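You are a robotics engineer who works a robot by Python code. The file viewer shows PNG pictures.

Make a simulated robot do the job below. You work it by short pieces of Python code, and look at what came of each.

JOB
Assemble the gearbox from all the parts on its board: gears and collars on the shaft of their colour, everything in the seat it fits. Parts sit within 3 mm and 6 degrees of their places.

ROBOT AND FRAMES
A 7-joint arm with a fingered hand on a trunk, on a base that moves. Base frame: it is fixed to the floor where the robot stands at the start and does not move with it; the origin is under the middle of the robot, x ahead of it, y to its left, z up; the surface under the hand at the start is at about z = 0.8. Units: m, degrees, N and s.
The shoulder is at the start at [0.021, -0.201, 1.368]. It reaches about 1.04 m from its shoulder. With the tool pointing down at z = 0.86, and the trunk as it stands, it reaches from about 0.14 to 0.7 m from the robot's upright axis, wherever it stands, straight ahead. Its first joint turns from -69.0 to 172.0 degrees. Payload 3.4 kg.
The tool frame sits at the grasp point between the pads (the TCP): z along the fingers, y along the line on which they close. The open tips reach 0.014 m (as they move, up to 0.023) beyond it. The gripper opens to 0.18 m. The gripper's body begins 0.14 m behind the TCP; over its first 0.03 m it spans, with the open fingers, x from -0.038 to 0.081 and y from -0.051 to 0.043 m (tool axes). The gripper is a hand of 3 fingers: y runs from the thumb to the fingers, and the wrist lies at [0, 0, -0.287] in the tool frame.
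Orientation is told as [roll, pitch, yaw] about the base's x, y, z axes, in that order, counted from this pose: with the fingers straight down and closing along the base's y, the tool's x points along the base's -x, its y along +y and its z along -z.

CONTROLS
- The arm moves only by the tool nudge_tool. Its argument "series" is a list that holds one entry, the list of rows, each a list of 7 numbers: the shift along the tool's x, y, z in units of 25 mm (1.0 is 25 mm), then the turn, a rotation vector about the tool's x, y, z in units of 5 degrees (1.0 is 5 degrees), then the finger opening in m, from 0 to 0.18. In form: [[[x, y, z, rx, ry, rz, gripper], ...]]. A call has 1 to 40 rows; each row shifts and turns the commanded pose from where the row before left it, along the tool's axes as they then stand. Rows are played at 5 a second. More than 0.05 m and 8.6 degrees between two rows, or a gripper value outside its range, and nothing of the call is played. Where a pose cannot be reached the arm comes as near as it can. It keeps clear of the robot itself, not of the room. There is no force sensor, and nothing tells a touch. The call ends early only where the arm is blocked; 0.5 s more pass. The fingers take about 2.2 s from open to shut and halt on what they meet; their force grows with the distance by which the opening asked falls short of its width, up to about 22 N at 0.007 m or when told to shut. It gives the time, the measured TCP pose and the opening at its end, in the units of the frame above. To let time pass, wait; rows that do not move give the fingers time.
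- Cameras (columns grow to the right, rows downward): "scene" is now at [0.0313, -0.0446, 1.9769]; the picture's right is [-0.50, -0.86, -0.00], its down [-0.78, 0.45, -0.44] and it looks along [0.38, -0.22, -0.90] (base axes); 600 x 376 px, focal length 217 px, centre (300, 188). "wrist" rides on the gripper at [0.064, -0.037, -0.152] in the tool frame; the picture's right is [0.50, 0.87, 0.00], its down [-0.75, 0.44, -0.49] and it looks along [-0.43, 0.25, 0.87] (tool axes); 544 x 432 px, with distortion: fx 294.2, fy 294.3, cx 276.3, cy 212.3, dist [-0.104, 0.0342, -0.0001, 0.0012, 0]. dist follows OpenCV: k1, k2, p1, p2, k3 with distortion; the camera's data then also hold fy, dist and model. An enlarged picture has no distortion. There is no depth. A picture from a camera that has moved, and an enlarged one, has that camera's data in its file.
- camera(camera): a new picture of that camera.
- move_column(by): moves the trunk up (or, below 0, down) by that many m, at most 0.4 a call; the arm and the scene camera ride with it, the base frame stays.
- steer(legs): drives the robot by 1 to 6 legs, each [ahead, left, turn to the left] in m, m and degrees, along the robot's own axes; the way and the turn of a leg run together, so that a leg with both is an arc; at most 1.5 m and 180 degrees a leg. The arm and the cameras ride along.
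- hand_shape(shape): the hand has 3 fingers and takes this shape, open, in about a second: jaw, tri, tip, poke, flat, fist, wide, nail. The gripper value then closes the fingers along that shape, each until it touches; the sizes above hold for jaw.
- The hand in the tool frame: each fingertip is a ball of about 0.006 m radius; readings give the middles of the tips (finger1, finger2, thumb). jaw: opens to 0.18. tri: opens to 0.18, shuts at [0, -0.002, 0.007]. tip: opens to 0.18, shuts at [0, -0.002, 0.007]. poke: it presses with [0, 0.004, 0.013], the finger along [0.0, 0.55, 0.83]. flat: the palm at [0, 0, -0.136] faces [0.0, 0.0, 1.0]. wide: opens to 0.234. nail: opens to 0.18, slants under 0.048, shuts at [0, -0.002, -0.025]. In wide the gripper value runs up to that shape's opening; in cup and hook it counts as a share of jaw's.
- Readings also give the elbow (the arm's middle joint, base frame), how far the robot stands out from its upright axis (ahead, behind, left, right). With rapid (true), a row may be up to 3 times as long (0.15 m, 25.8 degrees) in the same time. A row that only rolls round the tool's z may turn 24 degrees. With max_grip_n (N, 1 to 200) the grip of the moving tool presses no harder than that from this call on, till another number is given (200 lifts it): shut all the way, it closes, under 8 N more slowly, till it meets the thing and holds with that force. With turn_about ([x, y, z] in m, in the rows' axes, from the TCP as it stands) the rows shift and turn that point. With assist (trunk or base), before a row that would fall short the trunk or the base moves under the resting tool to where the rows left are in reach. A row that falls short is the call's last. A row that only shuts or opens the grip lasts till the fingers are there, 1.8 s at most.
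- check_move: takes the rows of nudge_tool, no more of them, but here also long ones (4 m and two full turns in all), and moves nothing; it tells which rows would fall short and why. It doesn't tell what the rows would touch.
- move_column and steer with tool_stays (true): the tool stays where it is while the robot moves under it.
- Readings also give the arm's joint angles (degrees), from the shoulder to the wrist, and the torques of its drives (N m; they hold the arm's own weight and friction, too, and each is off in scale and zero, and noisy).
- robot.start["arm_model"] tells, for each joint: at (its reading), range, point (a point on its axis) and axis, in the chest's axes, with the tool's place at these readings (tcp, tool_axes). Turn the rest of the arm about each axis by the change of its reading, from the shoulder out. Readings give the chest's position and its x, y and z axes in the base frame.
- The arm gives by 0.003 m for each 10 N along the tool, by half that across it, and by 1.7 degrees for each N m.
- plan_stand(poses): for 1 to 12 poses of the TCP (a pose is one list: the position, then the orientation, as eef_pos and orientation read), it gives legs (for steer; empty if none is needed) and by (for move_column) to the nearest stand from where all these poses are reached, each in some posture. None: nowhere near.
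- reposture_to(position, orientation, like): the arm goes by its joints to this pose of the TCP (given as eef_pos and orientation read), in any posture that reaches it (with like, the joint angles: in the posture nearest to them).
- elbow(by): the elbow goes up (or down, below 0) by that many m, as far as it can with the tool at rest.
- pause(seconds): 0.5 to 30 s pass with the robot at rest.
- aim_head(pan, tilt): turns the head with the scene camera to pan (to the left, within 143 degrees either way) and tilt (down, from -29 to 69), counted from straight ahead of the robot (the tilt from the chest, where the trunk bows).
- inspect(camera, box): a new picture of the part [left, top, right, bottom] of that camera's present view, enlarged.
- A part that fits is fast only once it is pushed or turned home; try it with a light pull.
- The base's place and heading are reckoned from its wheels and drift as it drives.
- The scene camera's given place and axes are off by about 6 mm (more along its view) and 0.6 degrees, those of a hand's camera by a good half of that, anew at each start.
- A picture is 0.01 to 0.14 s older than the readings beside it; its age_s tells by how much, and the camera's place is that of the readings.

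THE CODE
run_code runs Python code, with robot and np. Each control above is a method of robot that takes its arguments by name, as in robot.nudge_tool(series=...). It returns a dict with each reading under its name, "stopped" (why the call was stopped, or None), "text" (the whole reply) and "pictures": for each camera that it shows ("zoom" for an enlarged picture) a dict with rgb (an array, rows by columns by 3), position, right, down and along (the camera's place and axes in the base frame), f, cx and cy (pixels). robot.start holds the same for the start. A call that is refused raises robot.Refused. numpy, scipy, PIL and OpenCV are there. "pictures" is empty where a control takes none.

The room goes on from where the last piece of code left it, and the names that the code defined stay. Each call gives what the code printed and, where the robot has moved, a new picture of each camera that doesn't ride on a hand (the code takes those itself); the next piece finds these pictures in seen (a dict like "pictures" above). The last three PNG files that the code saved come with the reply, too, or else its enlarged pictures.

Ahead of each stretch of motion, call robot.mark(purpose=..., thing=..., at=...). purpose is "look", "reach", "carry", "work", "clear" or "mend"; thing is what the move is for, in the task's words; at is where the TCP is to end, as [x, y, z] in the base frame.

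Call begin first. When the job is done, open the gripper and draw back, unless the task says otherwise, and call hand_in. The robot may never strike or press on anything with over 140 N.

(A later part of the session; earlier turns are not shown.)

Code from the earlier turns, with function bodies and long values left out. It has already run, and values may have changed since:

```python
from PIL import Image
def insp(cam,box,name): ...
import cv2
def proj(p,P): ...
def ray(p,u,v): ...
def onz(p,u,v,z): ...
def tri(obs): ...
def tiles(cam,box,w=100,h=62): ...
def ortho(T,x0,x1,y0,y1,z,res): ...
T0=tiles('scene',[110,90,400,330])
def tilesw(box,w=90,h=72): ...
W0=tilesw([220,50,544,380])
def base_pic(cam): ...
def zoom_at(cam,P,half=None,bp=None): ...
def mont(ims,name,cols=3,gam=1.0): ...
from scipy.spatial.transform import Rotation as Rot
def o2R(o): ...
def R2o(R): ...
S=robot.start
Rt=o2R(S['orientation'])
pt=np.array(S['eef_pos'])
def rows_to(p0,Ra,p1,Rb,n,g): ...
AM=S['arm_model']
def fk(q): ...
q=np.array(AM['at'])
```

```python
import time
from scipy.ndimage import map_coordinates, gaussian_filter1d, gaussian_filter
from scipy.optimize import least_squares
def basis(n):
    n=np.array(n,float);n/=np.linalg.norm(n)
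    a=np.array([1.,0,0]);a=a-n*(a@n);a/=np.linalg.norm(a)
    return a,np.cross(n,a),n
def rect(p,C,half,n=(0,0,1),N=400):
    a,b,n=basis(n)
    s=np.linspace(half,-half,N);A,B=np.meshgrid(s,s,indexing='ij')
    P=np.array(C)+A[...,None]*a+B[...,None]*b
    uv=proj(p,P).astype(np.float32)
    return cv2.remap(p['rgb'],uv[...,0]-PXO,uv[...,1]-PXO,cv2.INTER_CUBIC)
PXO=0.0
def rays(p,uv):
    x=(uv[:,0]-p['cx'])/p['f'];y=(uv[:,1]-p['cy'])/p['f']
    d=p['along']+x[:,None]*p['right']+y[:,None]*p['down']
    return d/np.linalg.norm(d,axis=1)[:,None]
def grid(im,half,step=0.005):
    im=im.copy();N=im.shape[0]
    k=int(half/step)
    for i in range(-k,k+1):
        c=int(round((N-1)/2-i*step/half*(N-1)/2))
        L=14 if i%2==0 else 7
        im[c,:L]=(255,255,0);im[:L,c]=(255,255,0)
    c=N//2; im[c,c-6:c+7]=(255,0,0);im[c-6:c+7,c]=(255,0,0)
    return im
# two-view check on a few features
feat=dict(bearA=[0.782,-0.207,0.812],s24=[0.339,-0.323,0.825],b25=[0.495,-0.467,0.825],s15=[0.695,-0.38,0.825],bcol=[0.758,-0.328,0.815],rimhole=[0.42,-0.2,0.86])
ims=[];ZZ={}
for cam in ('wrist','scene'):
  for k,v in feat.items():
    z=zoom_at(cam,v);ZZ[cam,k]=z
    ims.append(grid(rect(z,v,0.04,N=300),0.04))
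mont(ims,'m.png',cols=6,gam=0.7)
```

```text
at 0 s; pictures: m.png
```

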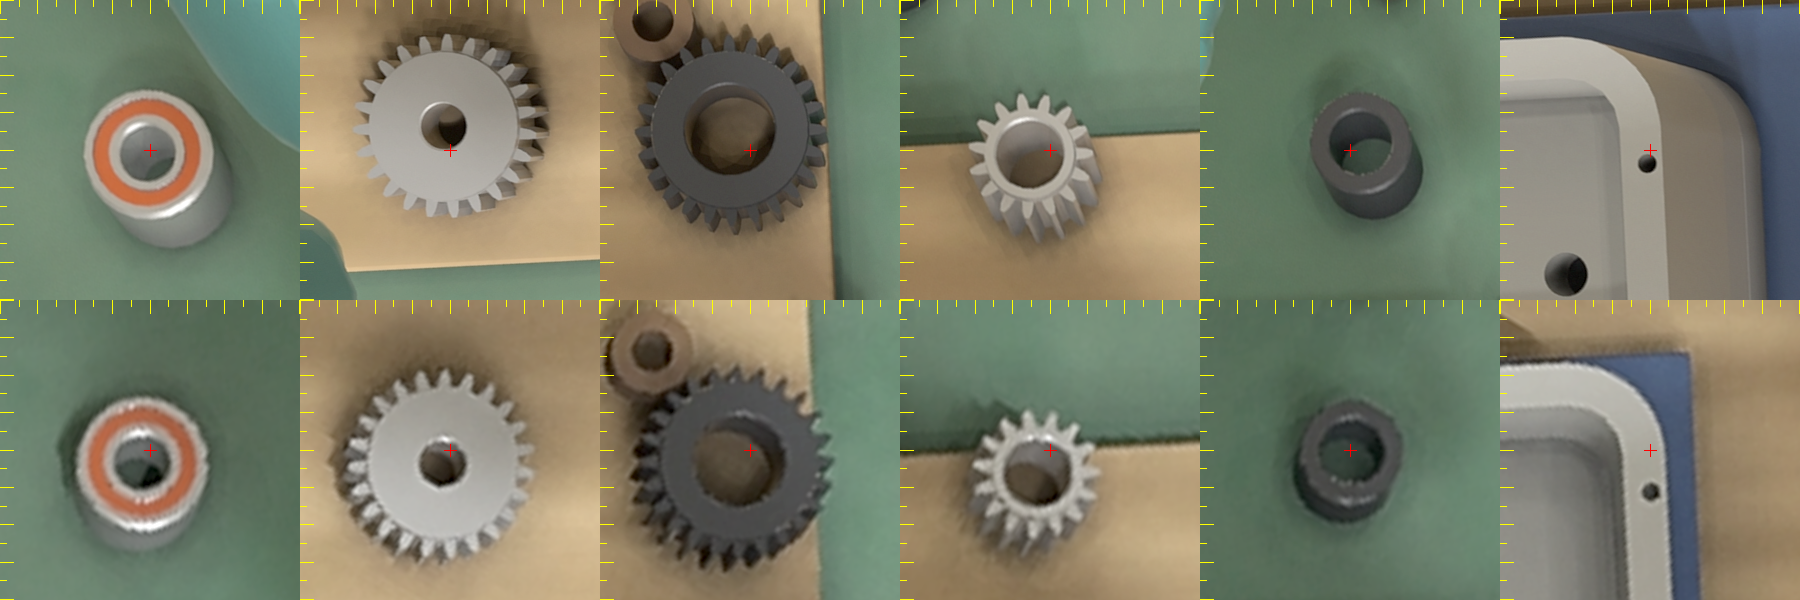

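```python
PXO=0.5
from scipy.signal import fftconvolve
CAL={'wrist':np.zeros(6),'scene':np.zeros(6)}
def corr(p,d=None):
    d=CAL[p['cam']] if d is None else d
    raw=p.get('raw',p)
    Rc=np.stack([raw['right'],raw['down'],raw['along']],1)
    U,_,Vt=np.linalg.svd(Rc);Rc=U@Vt
    q=dict(p);q['raw']={k:raw[k] for k in('position','right','down','along')}
    R2=Rc@Rot.from_rotvec(d[3:]).as_matrix()
    q['position']=raw['position']+Rc@d[:3];q['right'],q['down'],q['along']=R2.T
    return q
VIEW=[0]
def zoom(cam,P,size=None,half=None):
    bp=base_pic(cam);bp['cam']=cam;bp=corr(bp)
    H,W=bp['rgb'].shape[:2]
    if size is not None:
        d=(np.array(P)-bp['position'])@bp['along'];half=max(W/12,size*bp['f']/d*W/H)
    z=zoom_at(cam,P,half=half,bp=bp);z['cam']=cam;z['view']=(cam,VIEW[0])
    return corr(z)
def chan(im,ch):
    im=im.astype(float)
    if ch=='L': return np.sqrt(im.mean(-1)+5)*16
    if ch=='RB': return im[...,0]-im[...,2]
    if ch=='G': return (im[...,1]-(im[...,0]+im[...,2])/2)*2
    if ch=='GR': return (im[...,1]-im[...,0])*2
def fit_circle(p,C,r,n=(0,0,1),ch='L',pol=0,search=0.004,band=0.0007,arc=None,fixr=False,ming=0.25,sig=None):
    a,b,n=basis(n);C=np.array(C,float)
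    I=chan(p['rgb'],ch);H,W=I.shape
    px=np.linalg.norm(C-p['position'])/p['f'];res=max(px/2,0.00004);sig=sig or max(1.2*px,0.0001)
    th=np.radians(np.arange(0,360,3.) if arc is None else np.concatenate([np.arange(s,e,2.) for s,e in np.reshape(arc,(-1,2))]))
    D=np.cos(th)[:,None]*a+np.sin(th)[:,None]*b
    def samp(P):
        uv=proj(p,P)-PXO
        return map_coordinates(I,[uv[...,1],uv[...,0]],order=1,mode='nearest')
    if search>0:
        s=np.arange(-search,search+1e-9,max(px,0.0002));A,B=np.meshgrid(s,s,indexing='ij')
        Cs=C+A[...,None]*a+B[...,None]*b;e=max(2*px,0.0004)
        g=samp(Cs[:,:,None]+D*(r+e))-samp(Cs[:,:,None]+D*(r-e))
        g=np.abs(g) if pol==0 else g*pol
        sc=np.sign(g)*np.sqrt(np.abs(g));k=np.unravel_index(sc.sum(-1).argmax(),A.shape);C=Cs[k]
    for it in range(3):
        s=np.arange(-band-3*sig,band+3*sig,res)
        g=gaussian_filter1d(samp(C+D[:,None]*(r+s)[None,:,None]),sig/res,axis=1,order=1)
        g=np.abs(g) if pol==0 else g*pol
        g[:,np.abs(s)>band]=-1
        k=g.argmax(1);m=g.max(1);ii=np.arange(len(k))
        gl,gr=g[ii,k-1],g[ii,k+1];ok=(gl>-1)&(gr>-1)&(m>ming*np.percentile(m,70))
        off=0.5*(gl-gr)/np.minimum(gl-2*m+gr,-1e-9)
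        E=C+D*(r+s[k]+np.clip(off,-1,1)*res)[:,None];E=E[ok]
        xy=np.stack([(E-C)@a,(E-C)@b],1)
        f=lambda x:np.hypot(xy[:,0]-x[0],xy[:,1]-x[1])-(r if fixr else x[2])
        x=least_squares(f,[0,0,r],loss='cauchy',f_scale=px*0.7,x_scale=0.001).x
        C=C+x[0]*a+x[1]*b
        if not fixr: r=x[2]
    e=f(x);inl=np.abs(e)<1.5*px+0.00005
    return dict(C=C,r=r,n=n,uv=proj(p,E[inl]),rms=e[inl].std(),frac=inl.sum()/len(th),pic=p)
def showfit(F,half=None,N=300):
    F=F if isinstance(F,list) else [F];f=F[0];half=half or max(0.008,1.5*max(g['r'] for g in F))
    im=(255*(rect(f['pic'],f['C'],half,f['n'],N)/255.)**0.7).astype(np.uint8);a,b,n=basis(f['n'])
    for g in F:
        d=rays(g['pic'],g['uv']);X=g['pic']['position']+d*(((f['C']-g['pic']['position'])@n)/(d@n))[:,None]
        for x in X:
            i=int(round((half-(x-f['C'])@a)/(2*half)*(N-1)));j=int(round((half-(x-f['C'])@b)/(2*half)*(N-1)))
            if 0<=i<N and 0<=j<N: im[i,j]=(255,0,255)
    return im
def pf(nm,f): print(nm,np.round(f['C']*1000,2),'r',round(f['r']*1000,2),'rms',round(f['rms']*1000,3),'frac',round(f['frac'],2))
OBS=[]
spec=dict(bearA_o=([0.781,-0.206,0.812],0.014,'RB',-1),bearA_i=([0.781,-0.206,0.812],0.0098,'RB',1),
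 s24=([0.340,-0.321,0.825],0.0062,'L',1),b25=([0.495,-0.463,0.825],0.012,'L',0),s15=([0.692,-0.376,0.825],0.0092,'L',1),
 rimA=([0.413,-0.199,0.86],0.0024,'L',1),rimB=([0.362,-0.201,0.86],0.0024,'L',1),rimC=([0.443,-0.133,0.86],0.0024,'L',1),gseat=([0.385,-0.160,0.835],0.006,'L',1))
ims=[];tmp=[]
for cam in('wrist','scene'):
    for k,(C,r,ch,pol) in spec.items():
        z=zoom(cam,C);f=fit_circle(z,C,r,ch=ch,pol=pol,search=0.009,band=0.001);pf(cam+' '+k,f);ims.append(showfit(f,N=200));f['name']=k;tmp.append(f)
mont(ims,'m.png',cols=9)
```

```text
wrist bearA_o [ 781.24 -206.    812.  ] r 14.21 rms 0.089 frac 1.0
wrist bearA_i [ 781.25 -206.01  812.  ] r 10.31 rms 0.095 frac 1.0
wrist s24 [ 345.31 -321.15  825.  ] r 6.08 rms 0.056 frac 1.0
wrist b25 [ 500.36 -461.49  825.  ] r 12.07 rms 0.092 frac 0.63
wrist s15 [ 693.7  -374.37  825.  ] r 9.1 rms 0.113 frac 1.0
wrist rimA [ 416.34 -198.98  860.  ] r 2.41 rms 0.026 frac 1.0
wrist rimB [ 368.42 -201.35  860.  ] r 2.39 rms 0.08 frac 1.0
wrist rimC [ 444.29 -136.52  860.  ] r 2.49 rms 0.033 frac 1.0
wrist gseat [ 388.39 -157.4   835.  ] r 6.1 rms 0.028 frac 0.83
scene bearA_o [ 777.9  -205.05  812.  ] r 14.86 rms 0.05 frac 0.47
scene bearA_i [ 777.87 -205.13  812.  ] r 10.0 rms 0.048 frac 1.0
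scene s24 [ 334.42 -321.37  825.  ] r 6.12 rms 0.241 frac 0.68
scene b25 [ 491.23 -467.95  825.  ] r 8.91 rms 0.215 frac 0.32
scene s15 [ 688.06 -376.97  825.  ] r 9.01 rms 0.162 frac 0.95
scene rimA [ 408.05 -200.49  860.  ] r 2.27 rms 0.082 frac 1.0
scene rimB [ 359.5  -202.69  860.  ] r 2.34 rms 0.073 frac 1.0
scene rimC [ 436.28 -137.73  860.  ] r 2.32 rms 0.122 frac 1.0
scene gseat [ 379.89 -159.43  835.  ] r 5.72 rms 0.127 frac 0.68
at 0 s; pictures: m.png
```

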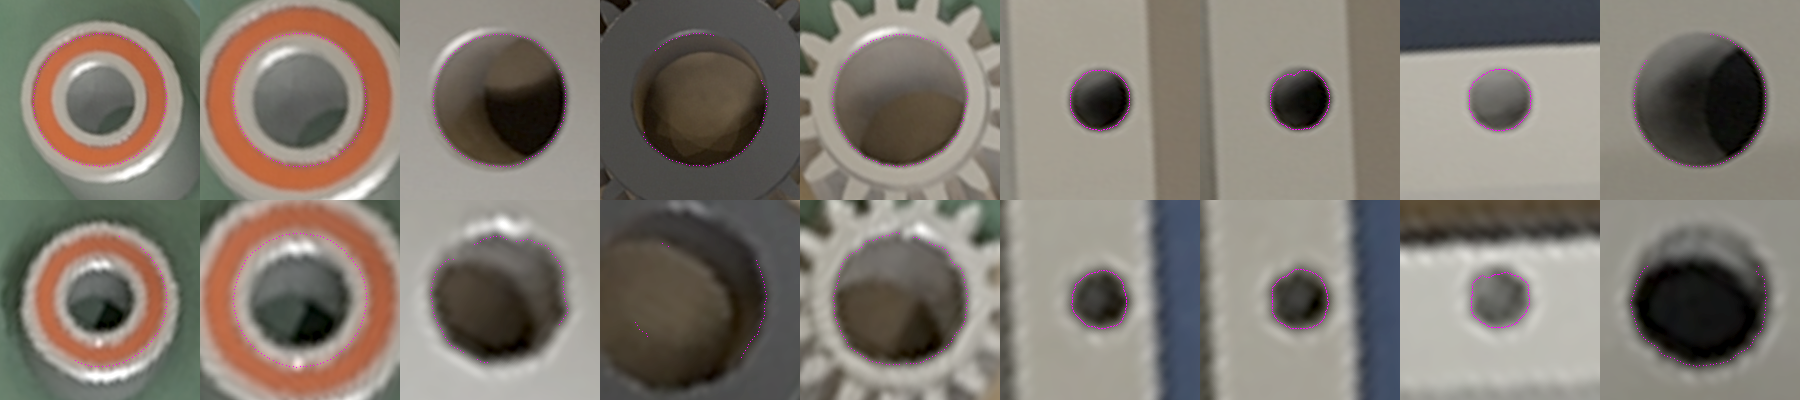

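```python
for f in tmp:
    if f['frac']>0.8 and not(f['name']=='bearA_o'): OBS.append(f)
ST=dict(r=S,cp=np.array(S['eef_pos'],float),cR=o2R(S['orientation']),g=0.18)
LOG=[]
def upd(r,show=True):
    ST['r']=r;VIEW[0]+=1;LOG.append({k:v for k,v in r.items() if k!='pictures'})
    if show:
        print('t',r['t'],'pos',r['eef_pos'],'ori',r['orientation'],'w',r['width'],'stopped',r['stopped'])
        print('  cmd-meas mm',np.round((ST['cp']-r['eef_pos'])*1000,1),'tips',r['fingertips'],'q',r['joint angles'],'elbow',r['elbow'],'tq',r['joint torques'])
    return r
def sync():
    ST['cp']=np.array(ST['r']['eef_pos'],float);ST['cR']=o2R(ST['r']['orientation'])
def yawR(y): return o2R([0,0,y])
def plan(wps,v=0.04,v0=0.012,v1=0.008,acc=0.012,blend=0.04,wmax=7.0):
    P=[ST['cp']];Rs=[ST['cR']];G=[ST['g']]
    for w in wps:
        w=tuple(w)+(None,)*(3-len(w))
        P.append(np.array(w[0],float));Rs.append(Rs[-1] if w[1] is None else w[1]);G.append(G[-1] if w[2] is None else w[2])
    n=len(P)-1;L=[np.linalg.norm(P[i+1]-P[i]) for i in range(n)]
    us=np.linspace(0,n,n*200+1)
    def pos(u):
        i=min(int(u),n-1);t=u-i;k=int(round(u))
        if 0<k<n and min(L[k-1],L[k])>1e-6:
            b=min(blend,0.45*L[k-1],0.45*L[k]);s=(u-k)*(L[k] if u>=k else L[k-1])
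            if abs(s)<b:
                A=P[k]+(P[k-1]-P[k])*b/L[k-1];B=P[k]+(P[k+1]-P[k])*b/L[k];w=(s+b)/(2*b)
                return (1-w)**2*A+2*w*(1-w)*P[k]+w*w*B
        return P[i]+(P[i+1]-P[i])*t
    rv=[Rot.from_matrix(Rs[i].T@Rs[i+1]).as_rotvec() for i in range(n)]
    X=np.array([pos(u) for u in us]);ds=np.linalg.norm(np.diff(X,axis=0),axis=1)
    seg=np.minimum(us[:-1].astype(int),n-1);da=np.degrees(np.linalg.norm(np.array(rv)[seg],axis=1))/200
    s=np.concatenate([[0],np.cumsum(ds)]);sm=(s[1:]+s[:-1])/2
    vel=np.minimum(v,np.minimum(np.sqrt(v0**2+2*acc*sm),np.sqrt(v1**2+2*acc*(s[-1]-sm))))
    dt=np.maximum(np.maximum(ds/vel,da/wmax),1e-6);T=np.concatenate([[0],np.cumsum(dt)]);N=max(1,int(np.ceil(T[-1]-1e-3)))
    out=[]
    for u in np.interp(np.linspace(0,T[-1],N+1)[1:],T,us):
        i=min(int(u),n-1);t=u-i
        out.append((pos(u),Rs[i]@Rot.from_rotvec(rv[i]*t).as_matrix(),G[i]+(G[i+1]-G[i])*t))
    return out
def to_rows(poses):
    p,R=ST['cp'],ST['cR'];rows=[]
    for p1,R1,g in poses:
        rows.append([float(x) for x in list(R.T@(p1-p)/0.025)+list(np.degrees(Rot.from_matrix(R.T@R1).as_rotvec())/5)+[g]]);p,R=p1,R1
    return rows
def chk(wps,**k):
    r=robot.check_move(series=[to_rows(plan(wps,**k))]);return r['text'].split('\n')[0]
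def play(poses,show=True,**kw):
    r=robot.nudge_tool(series=[to_rows(poses)],**kw)
    ST['cp'],ST['cR'],ST['g']=poses[-1]
    upd(r,show)
    if r['stopped']: print(r['text'])
    return r
def go(wps,check=True,show=True,kw={},**k):
    poses=plan(wps,**k)
    if check:
        t=robot.check_move(series=[to_rows(poses)])['text'].split('\n')[0]
        if not t.startswith('every row'): raise RuntimeError(t)
    return play(poses,show,**kw)
def grip(g,n=1,**kw): return play([(ST['cp'],ST['cR'],g)]*n,**kw)
def wsave(name='w.png'):
    p=base_pic('wrist');Image.fromarray(p['rgb']).save(name);return p
print(chk([([0.72,-0.235,1.12],yawR(0),0.06)]))
robot.mark(purpose='reach',thing='small bearing',at=[0.781,-0.206,0.816])
r=go([([0.72,-0.235,1.12],yawR(0),0.06)])
print(r['text']);wsave()
```

```text
every row is in reach
t 3.3 pos [0.7188, -0.2352, 1.1197] ori [-0.1, 0.1, 0.1] w 0.0612 stopped None
  cmd-meas mm [1.2 0.2 0.3] tips [[0.0316, 0.0178, 0.0074], [-0.0305, 0.0177, 0.007], [-0.0002, -0.0369, 0.0069]] q [85.8, 28.4, -74.1, 66.0, 80.4, -100.9, -54.0] elbow [0.3742, -0.3594, 1.347] tq [29.07, 1.32, 7.89, 2.04, -0.49, 0.14, -0.05]
t: 3.3
eef_pos: [0.7188, -0.2352, 1.1197]
orientation: [-0.1, 0.1, 0.1]
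width: 0.0612
shape: jaw
fingertips: [[0.0316, 0.0178, 0.0074], [-0.0305, 0.0177, 0.007], [-0.0002, -0.0369, 0.0069]]
joint angles: [85.8, 28.4, -74.1, 66.0, 80.4, -100.9, -54.0]
joint torques: [29.07, 1.32, 7.89, 2.04, -0.49, 0.14, -0.05]
elbow: [0.3742, -0.3594, 1.347]
joints allow a turn about the tool's z of: [230.0, -110.0]
trunk travel left (down, up): [-0.473, 0.069]
robot x, y, heading: [-0.0011, -0.0053, -0.3]
stands out: [0.791, 0.255, 0.238, 0.444]
chest position: [0.006, -0.0046, 1.3653]
chest axes: [[1.0, 0.0002, -0.0065], [-0.0001, 1.0, 0.0037], [0.0065, -0.0037, 1.0]]
head pan, tilt: [-30.2, 63.8]
at 3 s; pictures: scene, w.png
```

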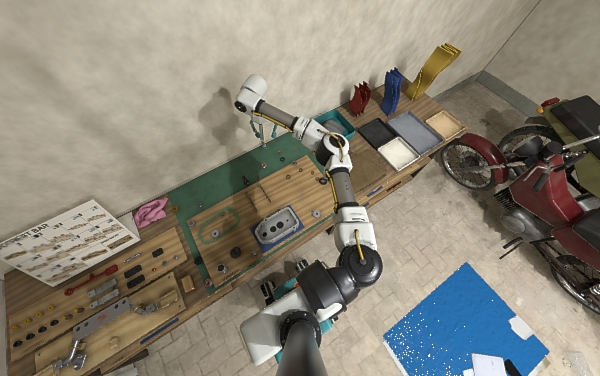

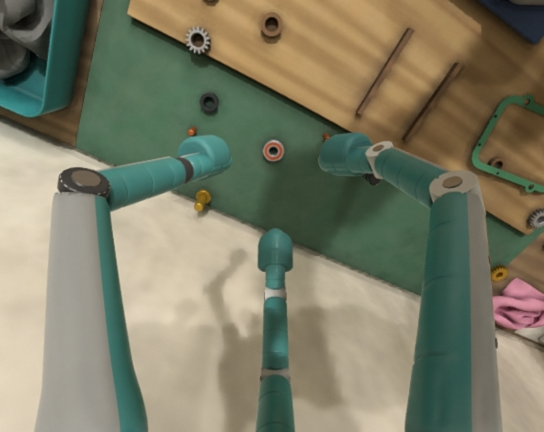

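```python
for t in W0: t['cam']='wrist';t['view']=('wrist',0)
for t in T0: t['cam']='scene';t['view']=('scene',0)
def best_tile(T,P):
    def m(p):
        u,v=proj(corr(p),P);H,W=p['rgb'].shape[:2];return min(u,W-u,v,H-v)
    return corr(max(T,key=m))
FE=dict(bearA_i=dict(C=[0.7812,-0.206,0.812],r=0.0102,ch='RB',pol=1),
 s24=dict(C=[0.3453,-0.3211,0.825],r=0.0061,ch='L',pol=1),s15=dict(C=[0.6937,-0.3744,0.825],r=0.0091,ch='L',pol=1),
 rimA=dict(C=[0.4163,-0.199,0.86],r=0.0024,ch='L',pol=1),rimB=dict(C=[0.3684,-0.2013,0.86],r=0.0024,ch='L',pol=1),rimC=dict(C=[0.4443,-0.1365,0.86],r=0.0024,ch='L',pol=1),
 gseat=dict(C=[0.3884,-0.1574,0.835],r=0.0061,ch='L',pol=1),
 ring1=dict(C=[0.627,-0.297,0.825],r=0.0088,ch='L',pol=1),ring2=dict(C=[0.630,-0.386,0.825],r=0.0063,ch='L',pol=1),
 bcol=dict(C=[0.758,-0.331,0.813],r=0.008,ch='L',pol=0))
def meas(names,cam='wrist',search=0.003,T=None,add=True,minfrac=0.6,cols=6,N=240,name='m.png',**k):
    ims=[];out={}
    for nm in names:
        F=FE[nm];C=np.array(F['C'],float)
        z=best_tile(T,C) if T else zoom(cam,C,size=F['r']*1.3+search+0.003)
        kk=dict(n=F.get('n',(0,0,1)),ch=F['ch'],pol=F['pol'],search=search);kk.update(k)
        try: f=fit_circle(z,C,F['r'],**kk)
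        except Exception as e: print(nm,'fail',e);continue
        f['name']=nm;pf(nm,f);print('      d',np.round((f['C']-C)*1000,2));ims.append(showfit(f,N=N));out[nm]=f
        if add and f['frac']>minfrac: OBS.append(f)
    if ims: mont(ims,name,cols=cols)
    return out
m=meas(['ring1','ring2'],T=W0,search=0.006,name='m0.png')
m=meas(['bearA_i','s15','ring1','ring2','bcol'],search=0.008,add=False)
```

```text
ring1 [ 627.71 -296.59  825.  ] r 9.0 rms 0.043 frac 1.0
      d [0.71 0.41 0.  ]
ring2 [ 630.11 -386.61  825.  ] r 6.49 rms 0.045 frac 0.92
      d [ 0.11 -0.61  0.  ]
bearA_i [ 784.78 -204.16  812.  ] r 10.18 rms 0.039 frac 1.0
      d [3.58 1.84 0.  ]
s15 [ 696.26 -373.4   825.  ] r 9.09 rms 0.091 frac 1.0
      d [2.56 1.   0.  ]
ring1 [ 630.79 -295.13  825.  ] r 8.97 rms 0.044 frac 0.83
      d [3.79 1.87 0.  ]
ring2 [ 636.47 -386.02  825.  ] r 6.19 rms 0.216 frac 0.25
      d [ 6.47 -0.02  0.  ]
bcol [ 766.53 -326.67  813.  ] r 8.51 rms 0.119 frac 0.78
      d [8.53 4.33 0.  ]
at 3 s; pictures: m0.png, m.png
```

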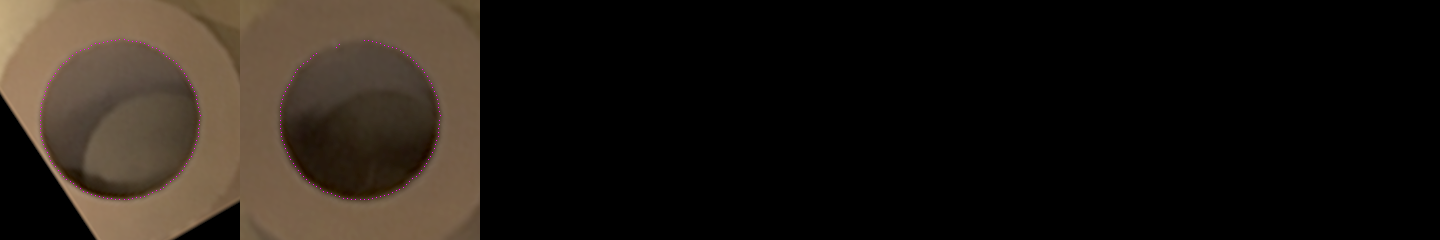

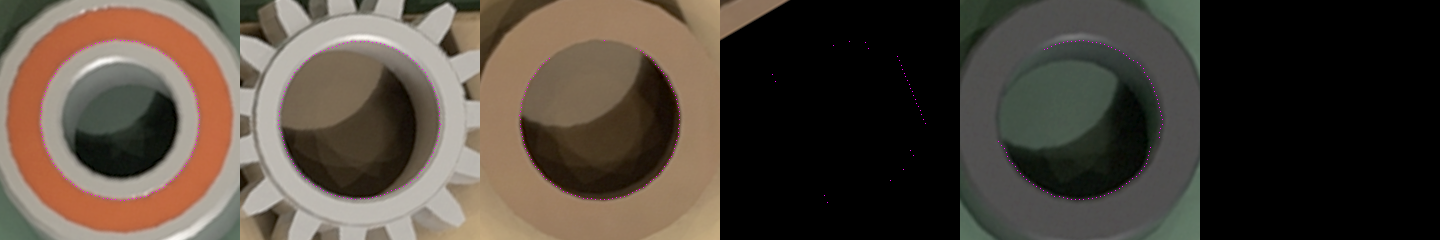

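```python
for k in('bearA_i','s15','ring1'): OBS.append(m[k])
VP={}
def ba(obs=None,vt=0.0003,vr=0.05,verbose=True,fixcal=False,write=True,zprior={}):
    obs=OBS if obs is None else obs
    names=sorted({o['name'] for o in obs});views=sorted({o['pic']['view'] for o in obs})
    D=[]
    for o in obs:
        p=o['pic'];uv=o['uv'][np.linspace(0,len(o['uv'])-1,min(24,len(o['uv']))).astype(int)]
        d=np.stack([(uv[:,0]-p['cx'])/p['f'],(uv[:,1]-p['cy'])/p['f'],np.ones(len(uv))],1)
        raw=p['raw'];Rc=np.stack([raw['right'],raw['down'],raw['along']],1);U,_,Vt=np.linalg.svd(Rc)
        fe=min(p['f'],1770 if p['cam']=='wrist' else 1300)
        D.append((names.index(o['name']),views.index(p['view']),0 if p['cam']=='wrist' else 1,raw['position'],U@Vt,d,fe,np.array(o['n'],float)))
    nf,nv=len(names),len(views)
    x0=np.concatenate([CAL['wrist'],CAL['scene'],np.zeros(6*nv)]+[list(FE[n]['C'])+[FE[n]['r']] for n in names])
    sc=np.array([.0035]*3+[np.radians(.35)]*3+[.006,.006,.009]+[np.radians(.6)]*3)
    c0=x0[:12].copy() if fixcal else np.zeros(12)
    if fixcal: sc=sc*1e-3
    sv=np.concatenate([[vt]*3+[np.radians(vr)]*3 for v in views])
    def res(x,split=False):
        F=x[12+6*nv:].reshape(nf,4);V=x[12:12+6*nv].reshape(nv,6);out=[]
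        for fi,vi,ci,pos,Rc,d,f,n in D:
            dl=x[6*ci:6*ci+6]+V[vi]
            o=pos+Rc@dl[:3];dd=d@(Rc@cv2.Rodrigues(dl[3:])[0]).T
            t=((F[fi,:3]-o)@n)/(dd@n);X=o+dd*t[:,None]
            out.append((np.linalg.norm(X-F[fi,:3],axis=1)-F[fi,3])*f/t/1.5)
        if split: return out
        zp=[(F[i,2]-zprior.get(n,(x0[12+6*nv+4*i+2],0.02))[0])/zprior.get(n,(0,0.02))[1] for i,n in enumerate(names)]
        return np.concatenate(out+[(x[:12]-c0)/sc,V.ravel()/sv,zp])
    from scipy.sparse import lil_matrix
    m_=len(res(x0));Sp=lil_matrix((m_,len(x0)),dtype=int);k=0
    for fi,vi,ci,pos,Rc,d,f,n in D:
        s=slice(k,k+len(d));k+=len(d);Sp[s,6*ci:6*ci+6]=1;Sp[s,12+6*vi:18+6*vi]=1;Sp[s,12+6*nv+4*fi:16+6*nv+4*fi]=1
    for i in range(12+6*nv): Sp[k+i,i]=1
    for i in range(nf): Sp[k+12+6*nv+i,12+6*nv+4*i+2]=1
    from scipy.optimize._numdiff import approx_derivative,group_columns
    Sp=Sp.tocsr();grp=group_columns(Sp);x=x0.copy()
    for it in range(6):
        J=approx_derivative(res,x,method='2-point',abs_step=1e-7,sparsity=(Sp,grp)).toarray();r_=res(x)
        H=J.T@J;dx=-np.linalg.solve(H,J.T@r_);x+=dx
        if np.abs(dx).max()<2e-6: break
    sd=np.sqrt(np.diag(np.linalg.inv(H)));F=x[12+6*nv:].reshape(nf,4);SF=sd[12+6*nv:].reshape(nf,4);V=x[12:12+6*nv].reshape(nv,6)
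    if write:
        CAL['wrist'],CAL['scene']=x[:6].copy(),x[6:12].copy()
        for i,n in enumerate(names): FE[n]['C']=F[i,:3].copy();FE[n]['r']=F[i,3];FE[n]['sd']=SF[i]
        for i,v in enumerate(views): VP[v]=V[i]
    fm=lambda d:(np.round(d[:3]*1000,2),np.round(np.degrees(d[3:]),3))
    if verbose:
        print('wrist',*fm(x[:6]),'sd',*fm(sd[:6]));print('scene',*fm(x[6:12]),'sd',*fm(sd[6:12]))
        for i,n in enumerate(names):
            if verbose is True or n in verbose: print(' ',n,np.round(F[i]*1000,2),'sd',np.round(SF[i]*1000,2))
        print(' views norm',{v[0][0]+str(v[1]):round(float(np.linalg.norm(V[i]/sv[:6])),1) for i,v in enumerate(views)})
        rr=res(x,True);print(' bad',[(o['name'],o['pic']['view'],round(float(np.sqrt((q**2).mean())),2)) for o,q in zip(obs,rr) if np.sqrt((q**2).mean())>0.7])
r=robot.move_column(by=-0.18);upd(r);print(r['text']);sync();wsave()
```

```text
t 6.4 pos [0.7191, -0.2362, 0.9401] ori [-0.1, 0.1, 0.1] w 0.0613 stopped None
  cmd-meas mm [  0.9   1.2 179.9] tips [[0.0316, 0.0178, 0.0074], [-0.0318, 0.0176, 0.0072], [-0.0002, -0.0369, 0.0069]] q [77.7, 26.2, -51.4, 73.0, 64.1, -113.5, -54.1] elbow [0.3883, -0.3482, 1.103] tq [27.97, 1.62, 7.43, 3.96, -0.42, -0.04, -0.07]
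t: 6.4
eef_pos: [0.7191, -0.2362, 0.9401]
orientation: [-0.1, 0.1, 0.1]
width: 0.0613
shape: jaw
fingertips: [[0.0316, 0.0178, 0.0074], [-0.0318, 0.0176, 0.0072], [-0.0002, -0.0369, 0.0069]]
joint angles: [77.7, 26.2, -51.4, 73.0, 64.1, -113.5, -54.1]
joint torques: [27.97, 1.62, 7.43, 3.96, -0.42, -0.04, -0.07]
elbow: [0.3883, -0.3482, 1.103]
trunk travel left (down, up): [-0.293, 0.249]
robot x, y, heading: [-0.001, -0.0053, -0.3]
stands out: [0.791, 0.255, 0.238, 0.44]
chest position: [0.0283, -0.005, 1.1862]
chest axes: [[0.9966, 0.0003, -0.0823], [0.0, 1.0, 0.0039], [0.0823, -0.0039, 0.9966]]
head pan, tilt: [-30.2, 63.8]
at 6 s; pictures: scene, w.png
```

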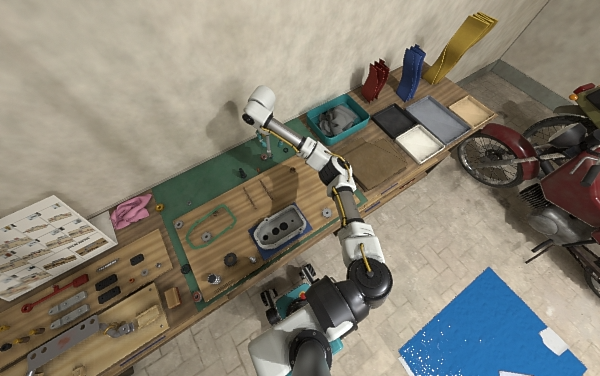

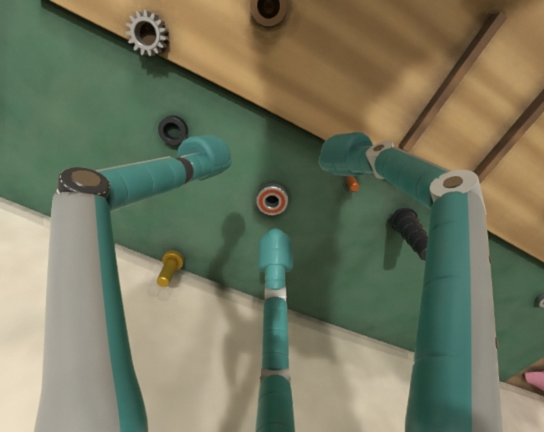

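```python
m=meas(['bearA_i','s15'],search=0.006,name='m0.png')
m=meas(['bearA_i','s15','ring1','ring2','rimA','rimB','rimC','s24'],cam='scene',search=0.011,minfrac=0.75,cols=8,N=200)
ba()
```

```text
bearA_i [ 783.96 -204.67  812.  ] r 10.14 rms 0.041 frac 1.0
      d [2.76 1.33 0.  ]
s15 [ 696.17 -373.02  825.  ] r 9.05 rms 0.051 frac 1.0
      d [2.47 1.38 0.  ]
bearA_i [ 777.81 -204.94  812.  ] r 10.23 rms 0.048 frac 0.9
      d [-3.39  1.06  0.  ]
s15 [ 696.46 -385.49  825.  ] r 9.45 rms 0.103 frac 0.06
      d [  2.76 -11.09   0.  ]
ring1 [ 620.34 -297.61  825.  ] r 8.92 rms 0.135 frac 0.09
      d [-6.66 -0.61  0.  ]
ring2 [ 640.34 -394.5   825.  ] r 6.62 rms 0.094 frac 0.15
      d [10.34 -8.5   0.  ]
rimA [ 407.63 -200.45  860.  ] r 2.31 rms 0.05 frac 0.99
      d [-8.67 -1.45  0.  ]
rimB [ 359.05 -202.63  860.  ] r 2.28 rms 0.066 frac 0.89
      d [-9.35 -1.33  0.  ]
rimC [ 436.08 -137.46  860.  ] r 2.4 rms 0.066 frac 0.89
      d [-8.22 -0.96  0.  ]
s24 [ 334.23 -321.34  825.  ] r 6.11 rms 0.069 frac 0.68
      d [-11.07  -0.24   0.  ]
wrist [ 1.26 -1.44 -2.19] [-0.035 -0.095  0.061] sd [3.26 3.15 3.08] [0.095 0.128 0.145]
scene [-4.09 -4.63 12.55] [-0.029 -0.047 -0.081] sd [4.68 4.22 4.21] [0.201 0.23  0.178]
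  bearA_i [ 783.97 -203.89  808.48   10.32] sd [3.3  3.39 3.24 0.05]
  gseat [ 386.87 -157.09  835.      6.11] sd [ 3.54 16.39 20.    0.29]
  rimA [ 414.7  -199.26  860.75    2.39] sd [3.25 3.34 3.32 0.08]
  rimB [ 366.72 -201.51  860.63    2.36] sd [3.26 3.36 3.36 0.08]
  rimC [ 442.72 -136.93  860.87    2.46] sd [3.24 3.32 3.34 0.09]
  ring1 [ 628.25 -295.52  822.29    9.05] sd [3.31 3.4  3.13 0.06]
  ring2 [ 628.95 -387.09  825.      6.5 ] sd [12.24  6.69 20.    0.3 ]
  s15 [ 694.09 -374.38  823.27    9.14] sd [3.33 3.4  3.14 0.04]
  s24 [ 343.44 -321.12  825.      6.09] sd [ 3.34  9.29 20.    0.28]
 views norm {'s0': 0.1, 's2': 0.1, 'w0': 0.3, 'w1': 0.2, 'w2': 0.3}
 bad []
at 6 s; pictures: m0.png, m.png
```

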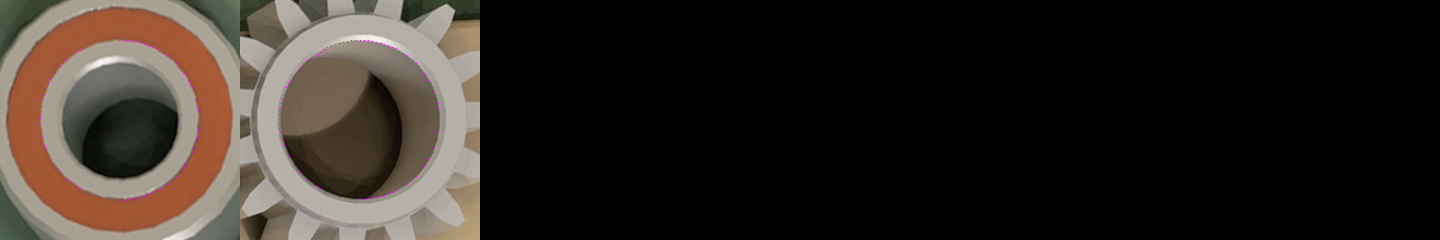

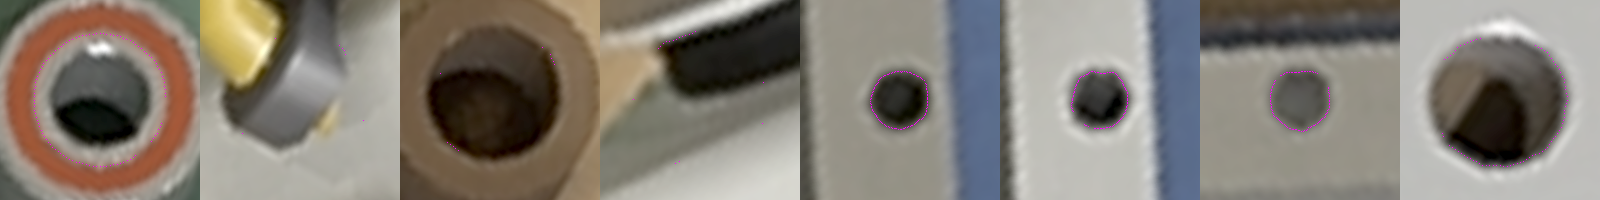

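```python
def pose(r=None):
    r=r or ST['r'];return np.array(r['eef_pos']),o2R(r['orientation'])
p,R=pose();ims=[]
for f in ST['r']['fingertips']:
    P=p+R@np.array(f);z=zoom('wrist',P);im=z['rgb'].copy();uv=proj(z,P);d=(P-z['position'])@z['along']
    cv2.circle(im,tuple(int(round(a)) for a in uv),int(round(0.006*z['f']/d)),(255,0,0),1);ims.append(im)
GS2=zoom('wrist',[0.915,-0.275,0.83]);BS2=zoom('wrist',[0.728,-0.063,0.84]);D12=zoom('wrist',[0.718,-0.144,0.81])
mont(ims+[GS2,BS2,D12],'m.png',gam=0.7)
wp=base_pic('wrist');print(R.T@(wp['position']-p),R.T@wp['right'],R.T@wp['along'])
```

```text
[ 0.06353055 -0.03725538 -0.15222456] [ 4.99487022e-01  8.66274341e-01 -4.01621315e-05] [-0.42784771  0.24677427  0.86952521]
at 6 s; pictures: m.png
```

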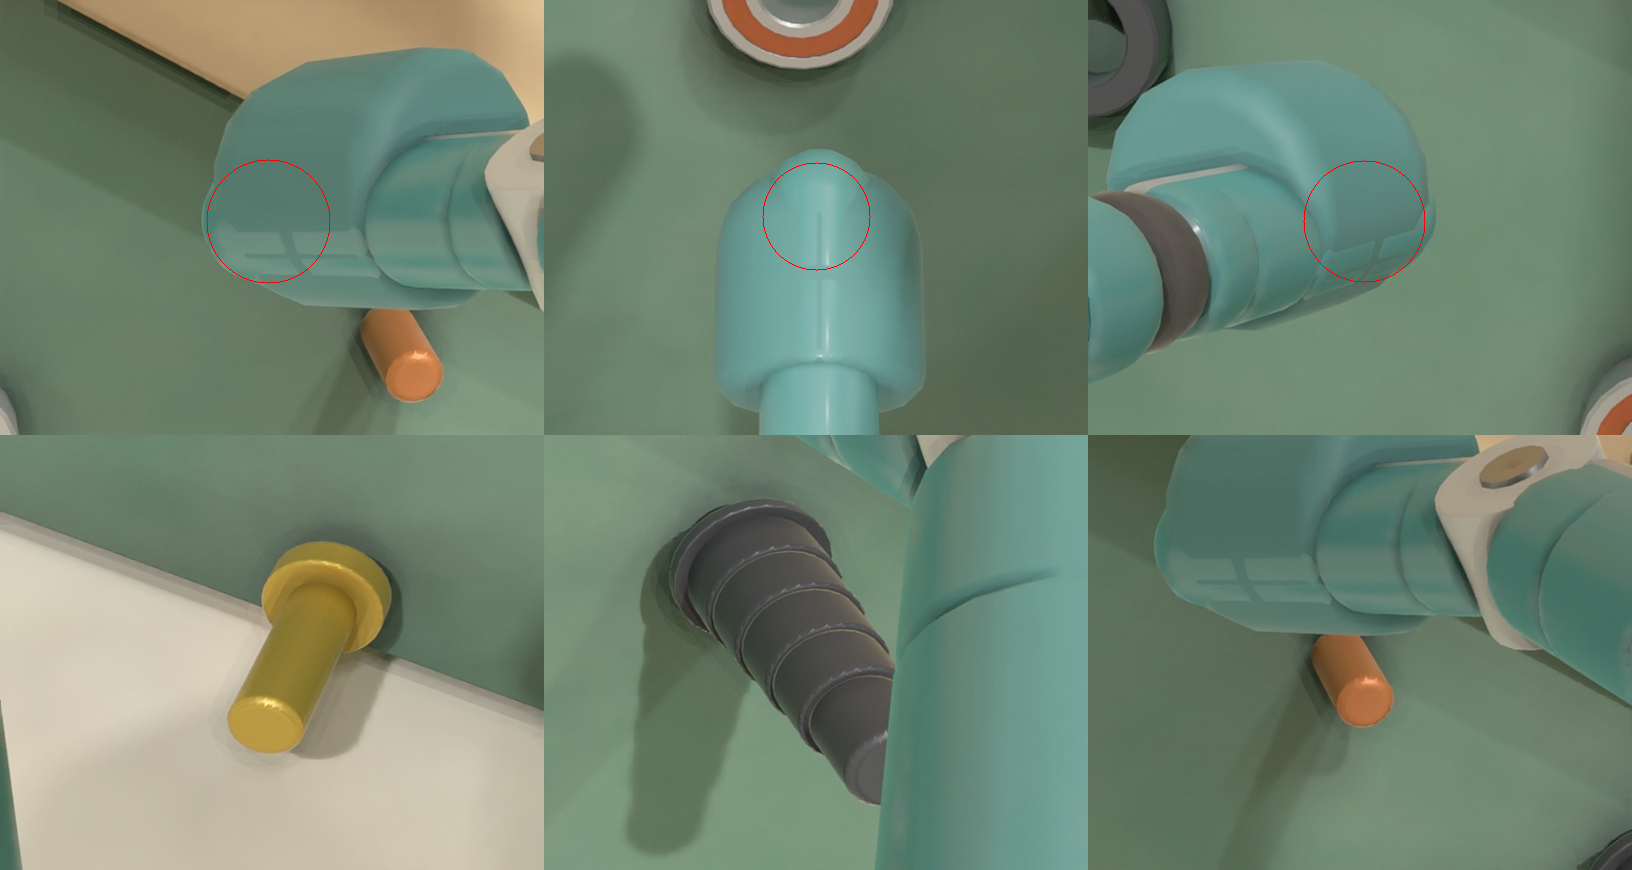

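```python
MR=np.array([[0.5,0.8660,0.0],[-0.7531,0.4348,-0.4937],[-0.4275,0.2468,0.8696]]).T
U,_,Vt=np.linalg.svd(MR);MR=U@Vt;MP=np.array([0.064,-0.037,-0.152])
MO=[]
def tcp():
    w=base_pic('wrist');Rc=np.stack([w['right'],w['down'],w['along']],1);U,_,Vt=np.linalg.svd(Rc);R=U@Vt@MR.T
    p=w['position']-R@MP
    MO.append((VIEW[0],R.T@(np.array(ST['r']['eef_pos'])-p)))
    return p,R
p,R=tcp();print(p,R2o(R))
ST['cp'],ST['cR']=p,R
r=go([([0.784,-0.204,0.855],yawR(-60),0.052)])
p,R=tcp();print(p,R2o(R));wsave()
m=meas(['bearA_i'],search=0.008);ba()
```

```text
[ 0.71961034 -0.23646873  0.94033742] [-0.09290975  0.09218978  0.06994426]
t 9.7 pos [0.7832, -0.2035, 0.8563] ori [0.1, -0.1, -60.2] w 0.0529 stopped None
  cmd-meas mm [ 0.8 -0.5 -1.3] tips [[0.0285, 0.0175, 0.0068], [-0.0291, 0.0171, 0.0066], [0.0007, -0.0326, 0.0077]] q [80.1, 13.3, -57.9, 44.8, 59.1, -98.8, -4.9] elbow [0.4162, -0.2633, 1.1105] tq [30.69, 1.68, 5.58, 4.84, -0.45, -0.02, -0.03]
[ 0.78305216 -0.20215924  0.8553698 ] [  0.06397912  -0.11466898 -60.13830484]
bearA_i [ 784.54 -202.32  808.48] r 10.28 rms 0.037 frac 1.0
      d [0.57 1.57 0.  ]
wrist [ 0.71 -0.2  -1.32] [-0.029 -0.099  0.054] sd [0.92 1.65 2.67] [0.09  0.124 0.143]
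scene [-4.79 -5.51 13.32] [-0.024 -0.061 -0.092] sd [4.42 3.86 3.93] [0.191 0.214 0.177]
  bearA_i [ 785.61 -203.59  808.09   10.31] sd [0.64 0.6  3.21 0.05]
  gseat [ 388.36 -157.11  835.      6.11] sd [ 1.63 16.01 20.    0.29]
  rimA [ 416.21 -199.06  860.5     2.39] sd [0.78 1.22 3.29 0.08]
  rimB [ 368.23 -201.32  860.39    2.36] sd [0.82 1.33 3.32 0.08]
  rimC [ 444.23 -136.72  860.61    2.46] sd [0.8  1.26 3.31 0.09]
  ring1 [ 629.81 -295.29  821.99    9.06] sd [0.7  0.67 3.12 0.06]
  ring2 [ 630.36 -386.95  825.      6.5 ] sd [11.8  5.8 20.   0.3]
  s15 [ 695.67 -374.17  822.99    9.15] sd [0.71 0.65 3.13 0.04]
  s24 [ 344.97 -321.04  825.      6.09] sd [ 1.    8.65 20.    0.28]
 views norm {'s0': 0.1, 's2': 0.1, 'w0': 0.4, 'w1': 0.2, 'w2': 0.3, 'w3': 0.1}
 bad []
at 10 s; pictures: scene, w.png, m.png
```

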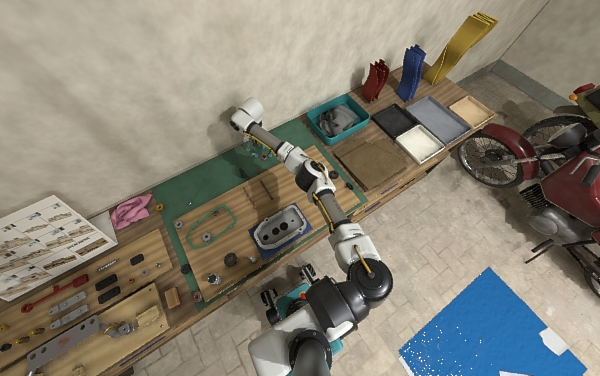

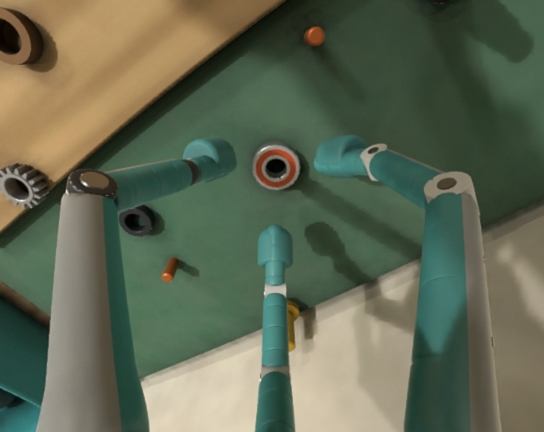

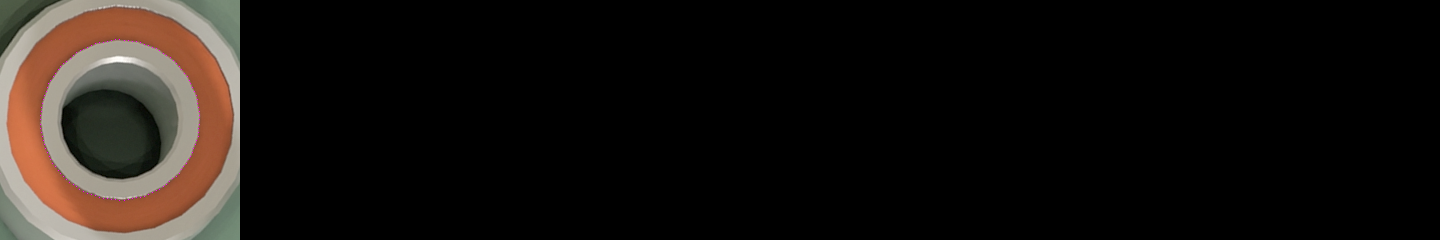

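```python
p,R=tcp();ims=[]
rr=0.052/2+0.006
for az in(30,150,-90):
    P=p+R@np.array([rr*np.cos(np.radians(az)),rr*np.sin(np.radians(az)),0.007]);z=zoom('wrist',P);im=z['rgb'].copy();uv=proj(z,P);d=(P-z['position'])@z['along']
    cv2.circle(im,tuple(int(round(a*16)) for a in uv-.5),int(round(16*0.006*z['f']/d)),(255,0,0),1,cv2.LINE_AA,4);ims.append(im)
def draw(z,circs,gam=0.7):
    im=(255*(z['rgb']/255.)**gam).astype(np.uint8);th=np.radians(np.arange(0,360,3.))
    for c in circs:
        C,r=c[:2];a,b,n=basis(c[2] if len(c)>2 else (0,0,1))
        for u,v in proj(z,np.array(C)+r*(np.cos(th)[:,None]*a+np.sin(th)[:,None]*b))-PXO:
            if 0<=u<im.shape[1]-1 and 0<=v<im.shape[0]-1: im[int(round(v)),int(round(u))]=(255,0,255)
    return im
C=FE['bearA_i']['C'];z=zoom('wrist',C)
ims.append(draw(z,[(C,0.0175),(C,0.0075),(C-[0,0,0.0105],0.0075),(C-[0,0,0.0105],0.0175)]))
mont(ims,'m.png',cols=2)
print(ST['r']['fingertips'],MO)
```

```text
[[0.0285, 0.0175, 0.0068], [-0.0291, 0.0171, 0.0066], [0.0007, -0.0326, 0.0077]] [(2, array([0.00050963, 0.00026974, 0.0002378 ])), (3, array([-0.00123822, -0.00053832, -0.00092832])), (3, array([-0.00123822, -0.00053832, -0.00092832]))]
at 10 s; pictures: m.png
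```

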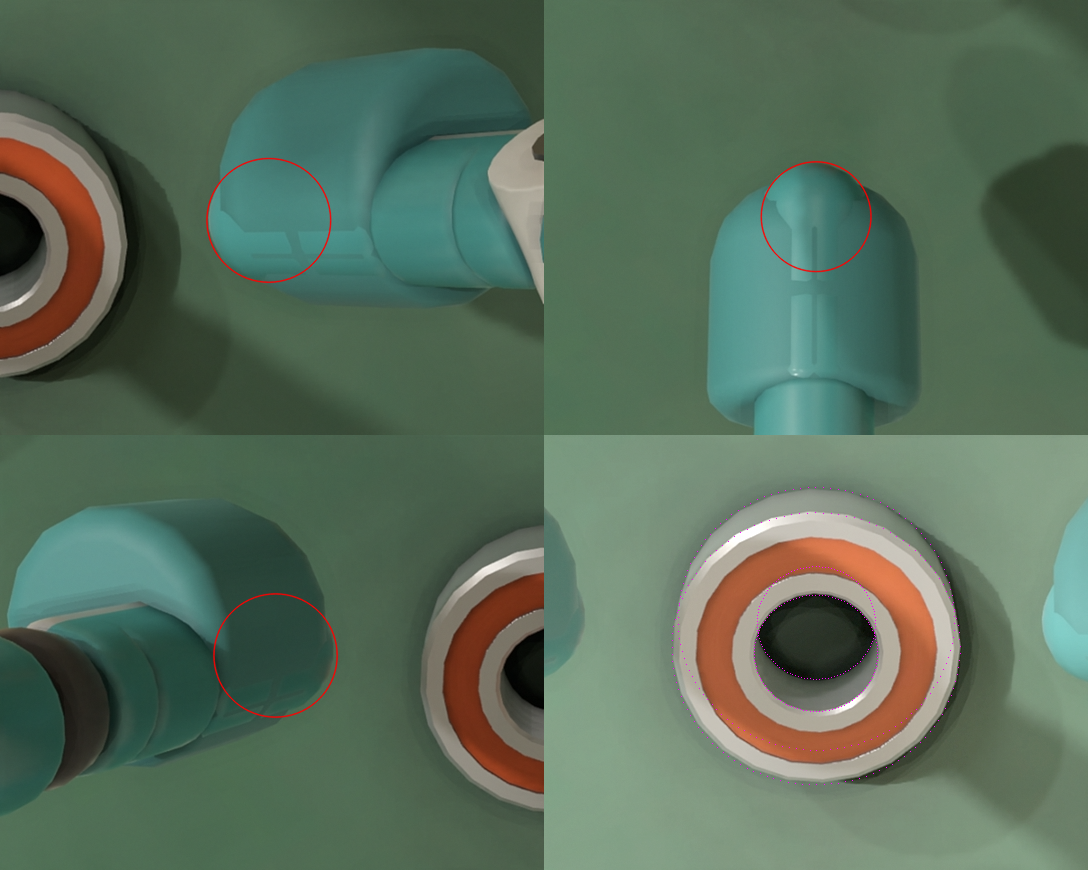

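```python
def here(show=True):
    p,R=tcp();ST['cp'],ST['cR']=p,R
    if show: print('tcp',np.round(p*1000,2),np.round(R2o(R),2))
    return p,R
here()
r=go([([0.7856,-0.2036,0.825],yawR(-60),0.046),([0.7856,-0.2036,0.812],yawR(-60),0.046)])
here()
r=grip(0.0,max_grip_n=15)
here();wsave()
```

```text
tcp [ 783.05 -202.16  855.37] [ 6.000e-02 -1.100e-01 -6.014e+01]
t 10.9 pos [0.7862, -0.2027, 0.8136] ori [0.1, -0.1, -60.2] w 0.0468 stopped None
  cmd-meas mm [-0.6 -0.9 -1.6] tips [[0.0257, 0.0134, 0.0071], [-0.0248, 0.0131, 0.0072], [0.0003, -0.0287, 0.0064]] q [78.6, 11.0, -58.9, 38.8, 58.2, -93.9, -7.7] elbow [0.4166, -0.2456, 1.0943] tq [29.16, 0.43, 4.1, 4.06, -0.36, 0.3, -0.09]
tcp [ 783.9  -203.9   813.72] [ 5.000e-02  1.000e-02 -6.006e+01]
t 12.5 pos [0.7862, -0.2023, 0.8133] ori [0.3, 0.2, -59.9] w 0.0325 stopped None
  cmd-meas mm [-2.3 -1.6  0.4] tips [[0.0202, 0.0117, 0.0072], [-0.0171, 0.0095, 0.0057], [0.0, -0.0186, 0.0056]] q [78.5, 11.1, -58.8, 38.9, 58.3, -93.8, -7.8] elbow [0.4166, -0.2456, 1.0943] tq [29.1, 1.24, 4.4, 3.61, -0.55, 0.13, -0.14]
tcp [ 785.2  -203.66  813.26] [  0.1    0.09 -60.07]
at 13 s; pictures: scene, w.png
```

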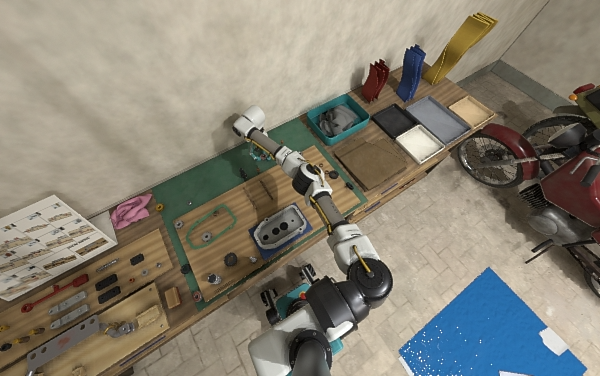

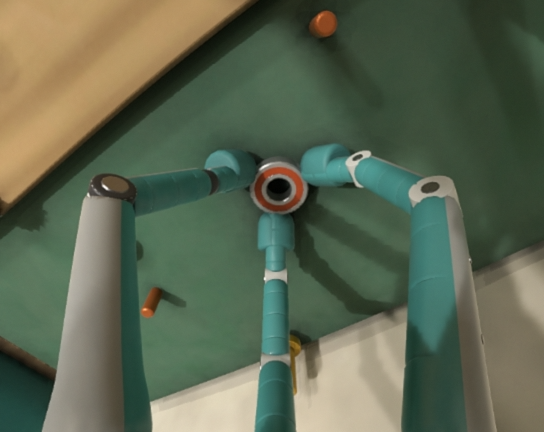

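```python
p,R=tcp()
z=zoom('wrist',FE['bearA_i']['C'],half=70)
im=z['rgb'].copy()
for f in ST['r']['fingertips']:
    P=p+R@np.array(f);uv=proj(z,P);d=(P-z['position'])@z['along']
    cv2.circle(im,tuple(int(round(a*16)) for a in uv-.5),int(round(16*0.006*z['f']/d)),(255,0,0),1,cv2.LINE_AA,4)
zs=zoom('scene',p,half=25)
mont([cv2.resize(im,None,fx=1.6,fy=1.6,interpolation=cv2.INTER_CUBIC),zs],'m1.png',cols=2,gam=0.7)
m=meas(['bearA_i'],add=False)
```

```text
bearA_i [ 786.1  -201.94  808.09] r 10.27 rms 0.037 frac 1.0
      d [0.49 1.65 0.  ]
at 13 s; pictures: m1.png, m.png
```

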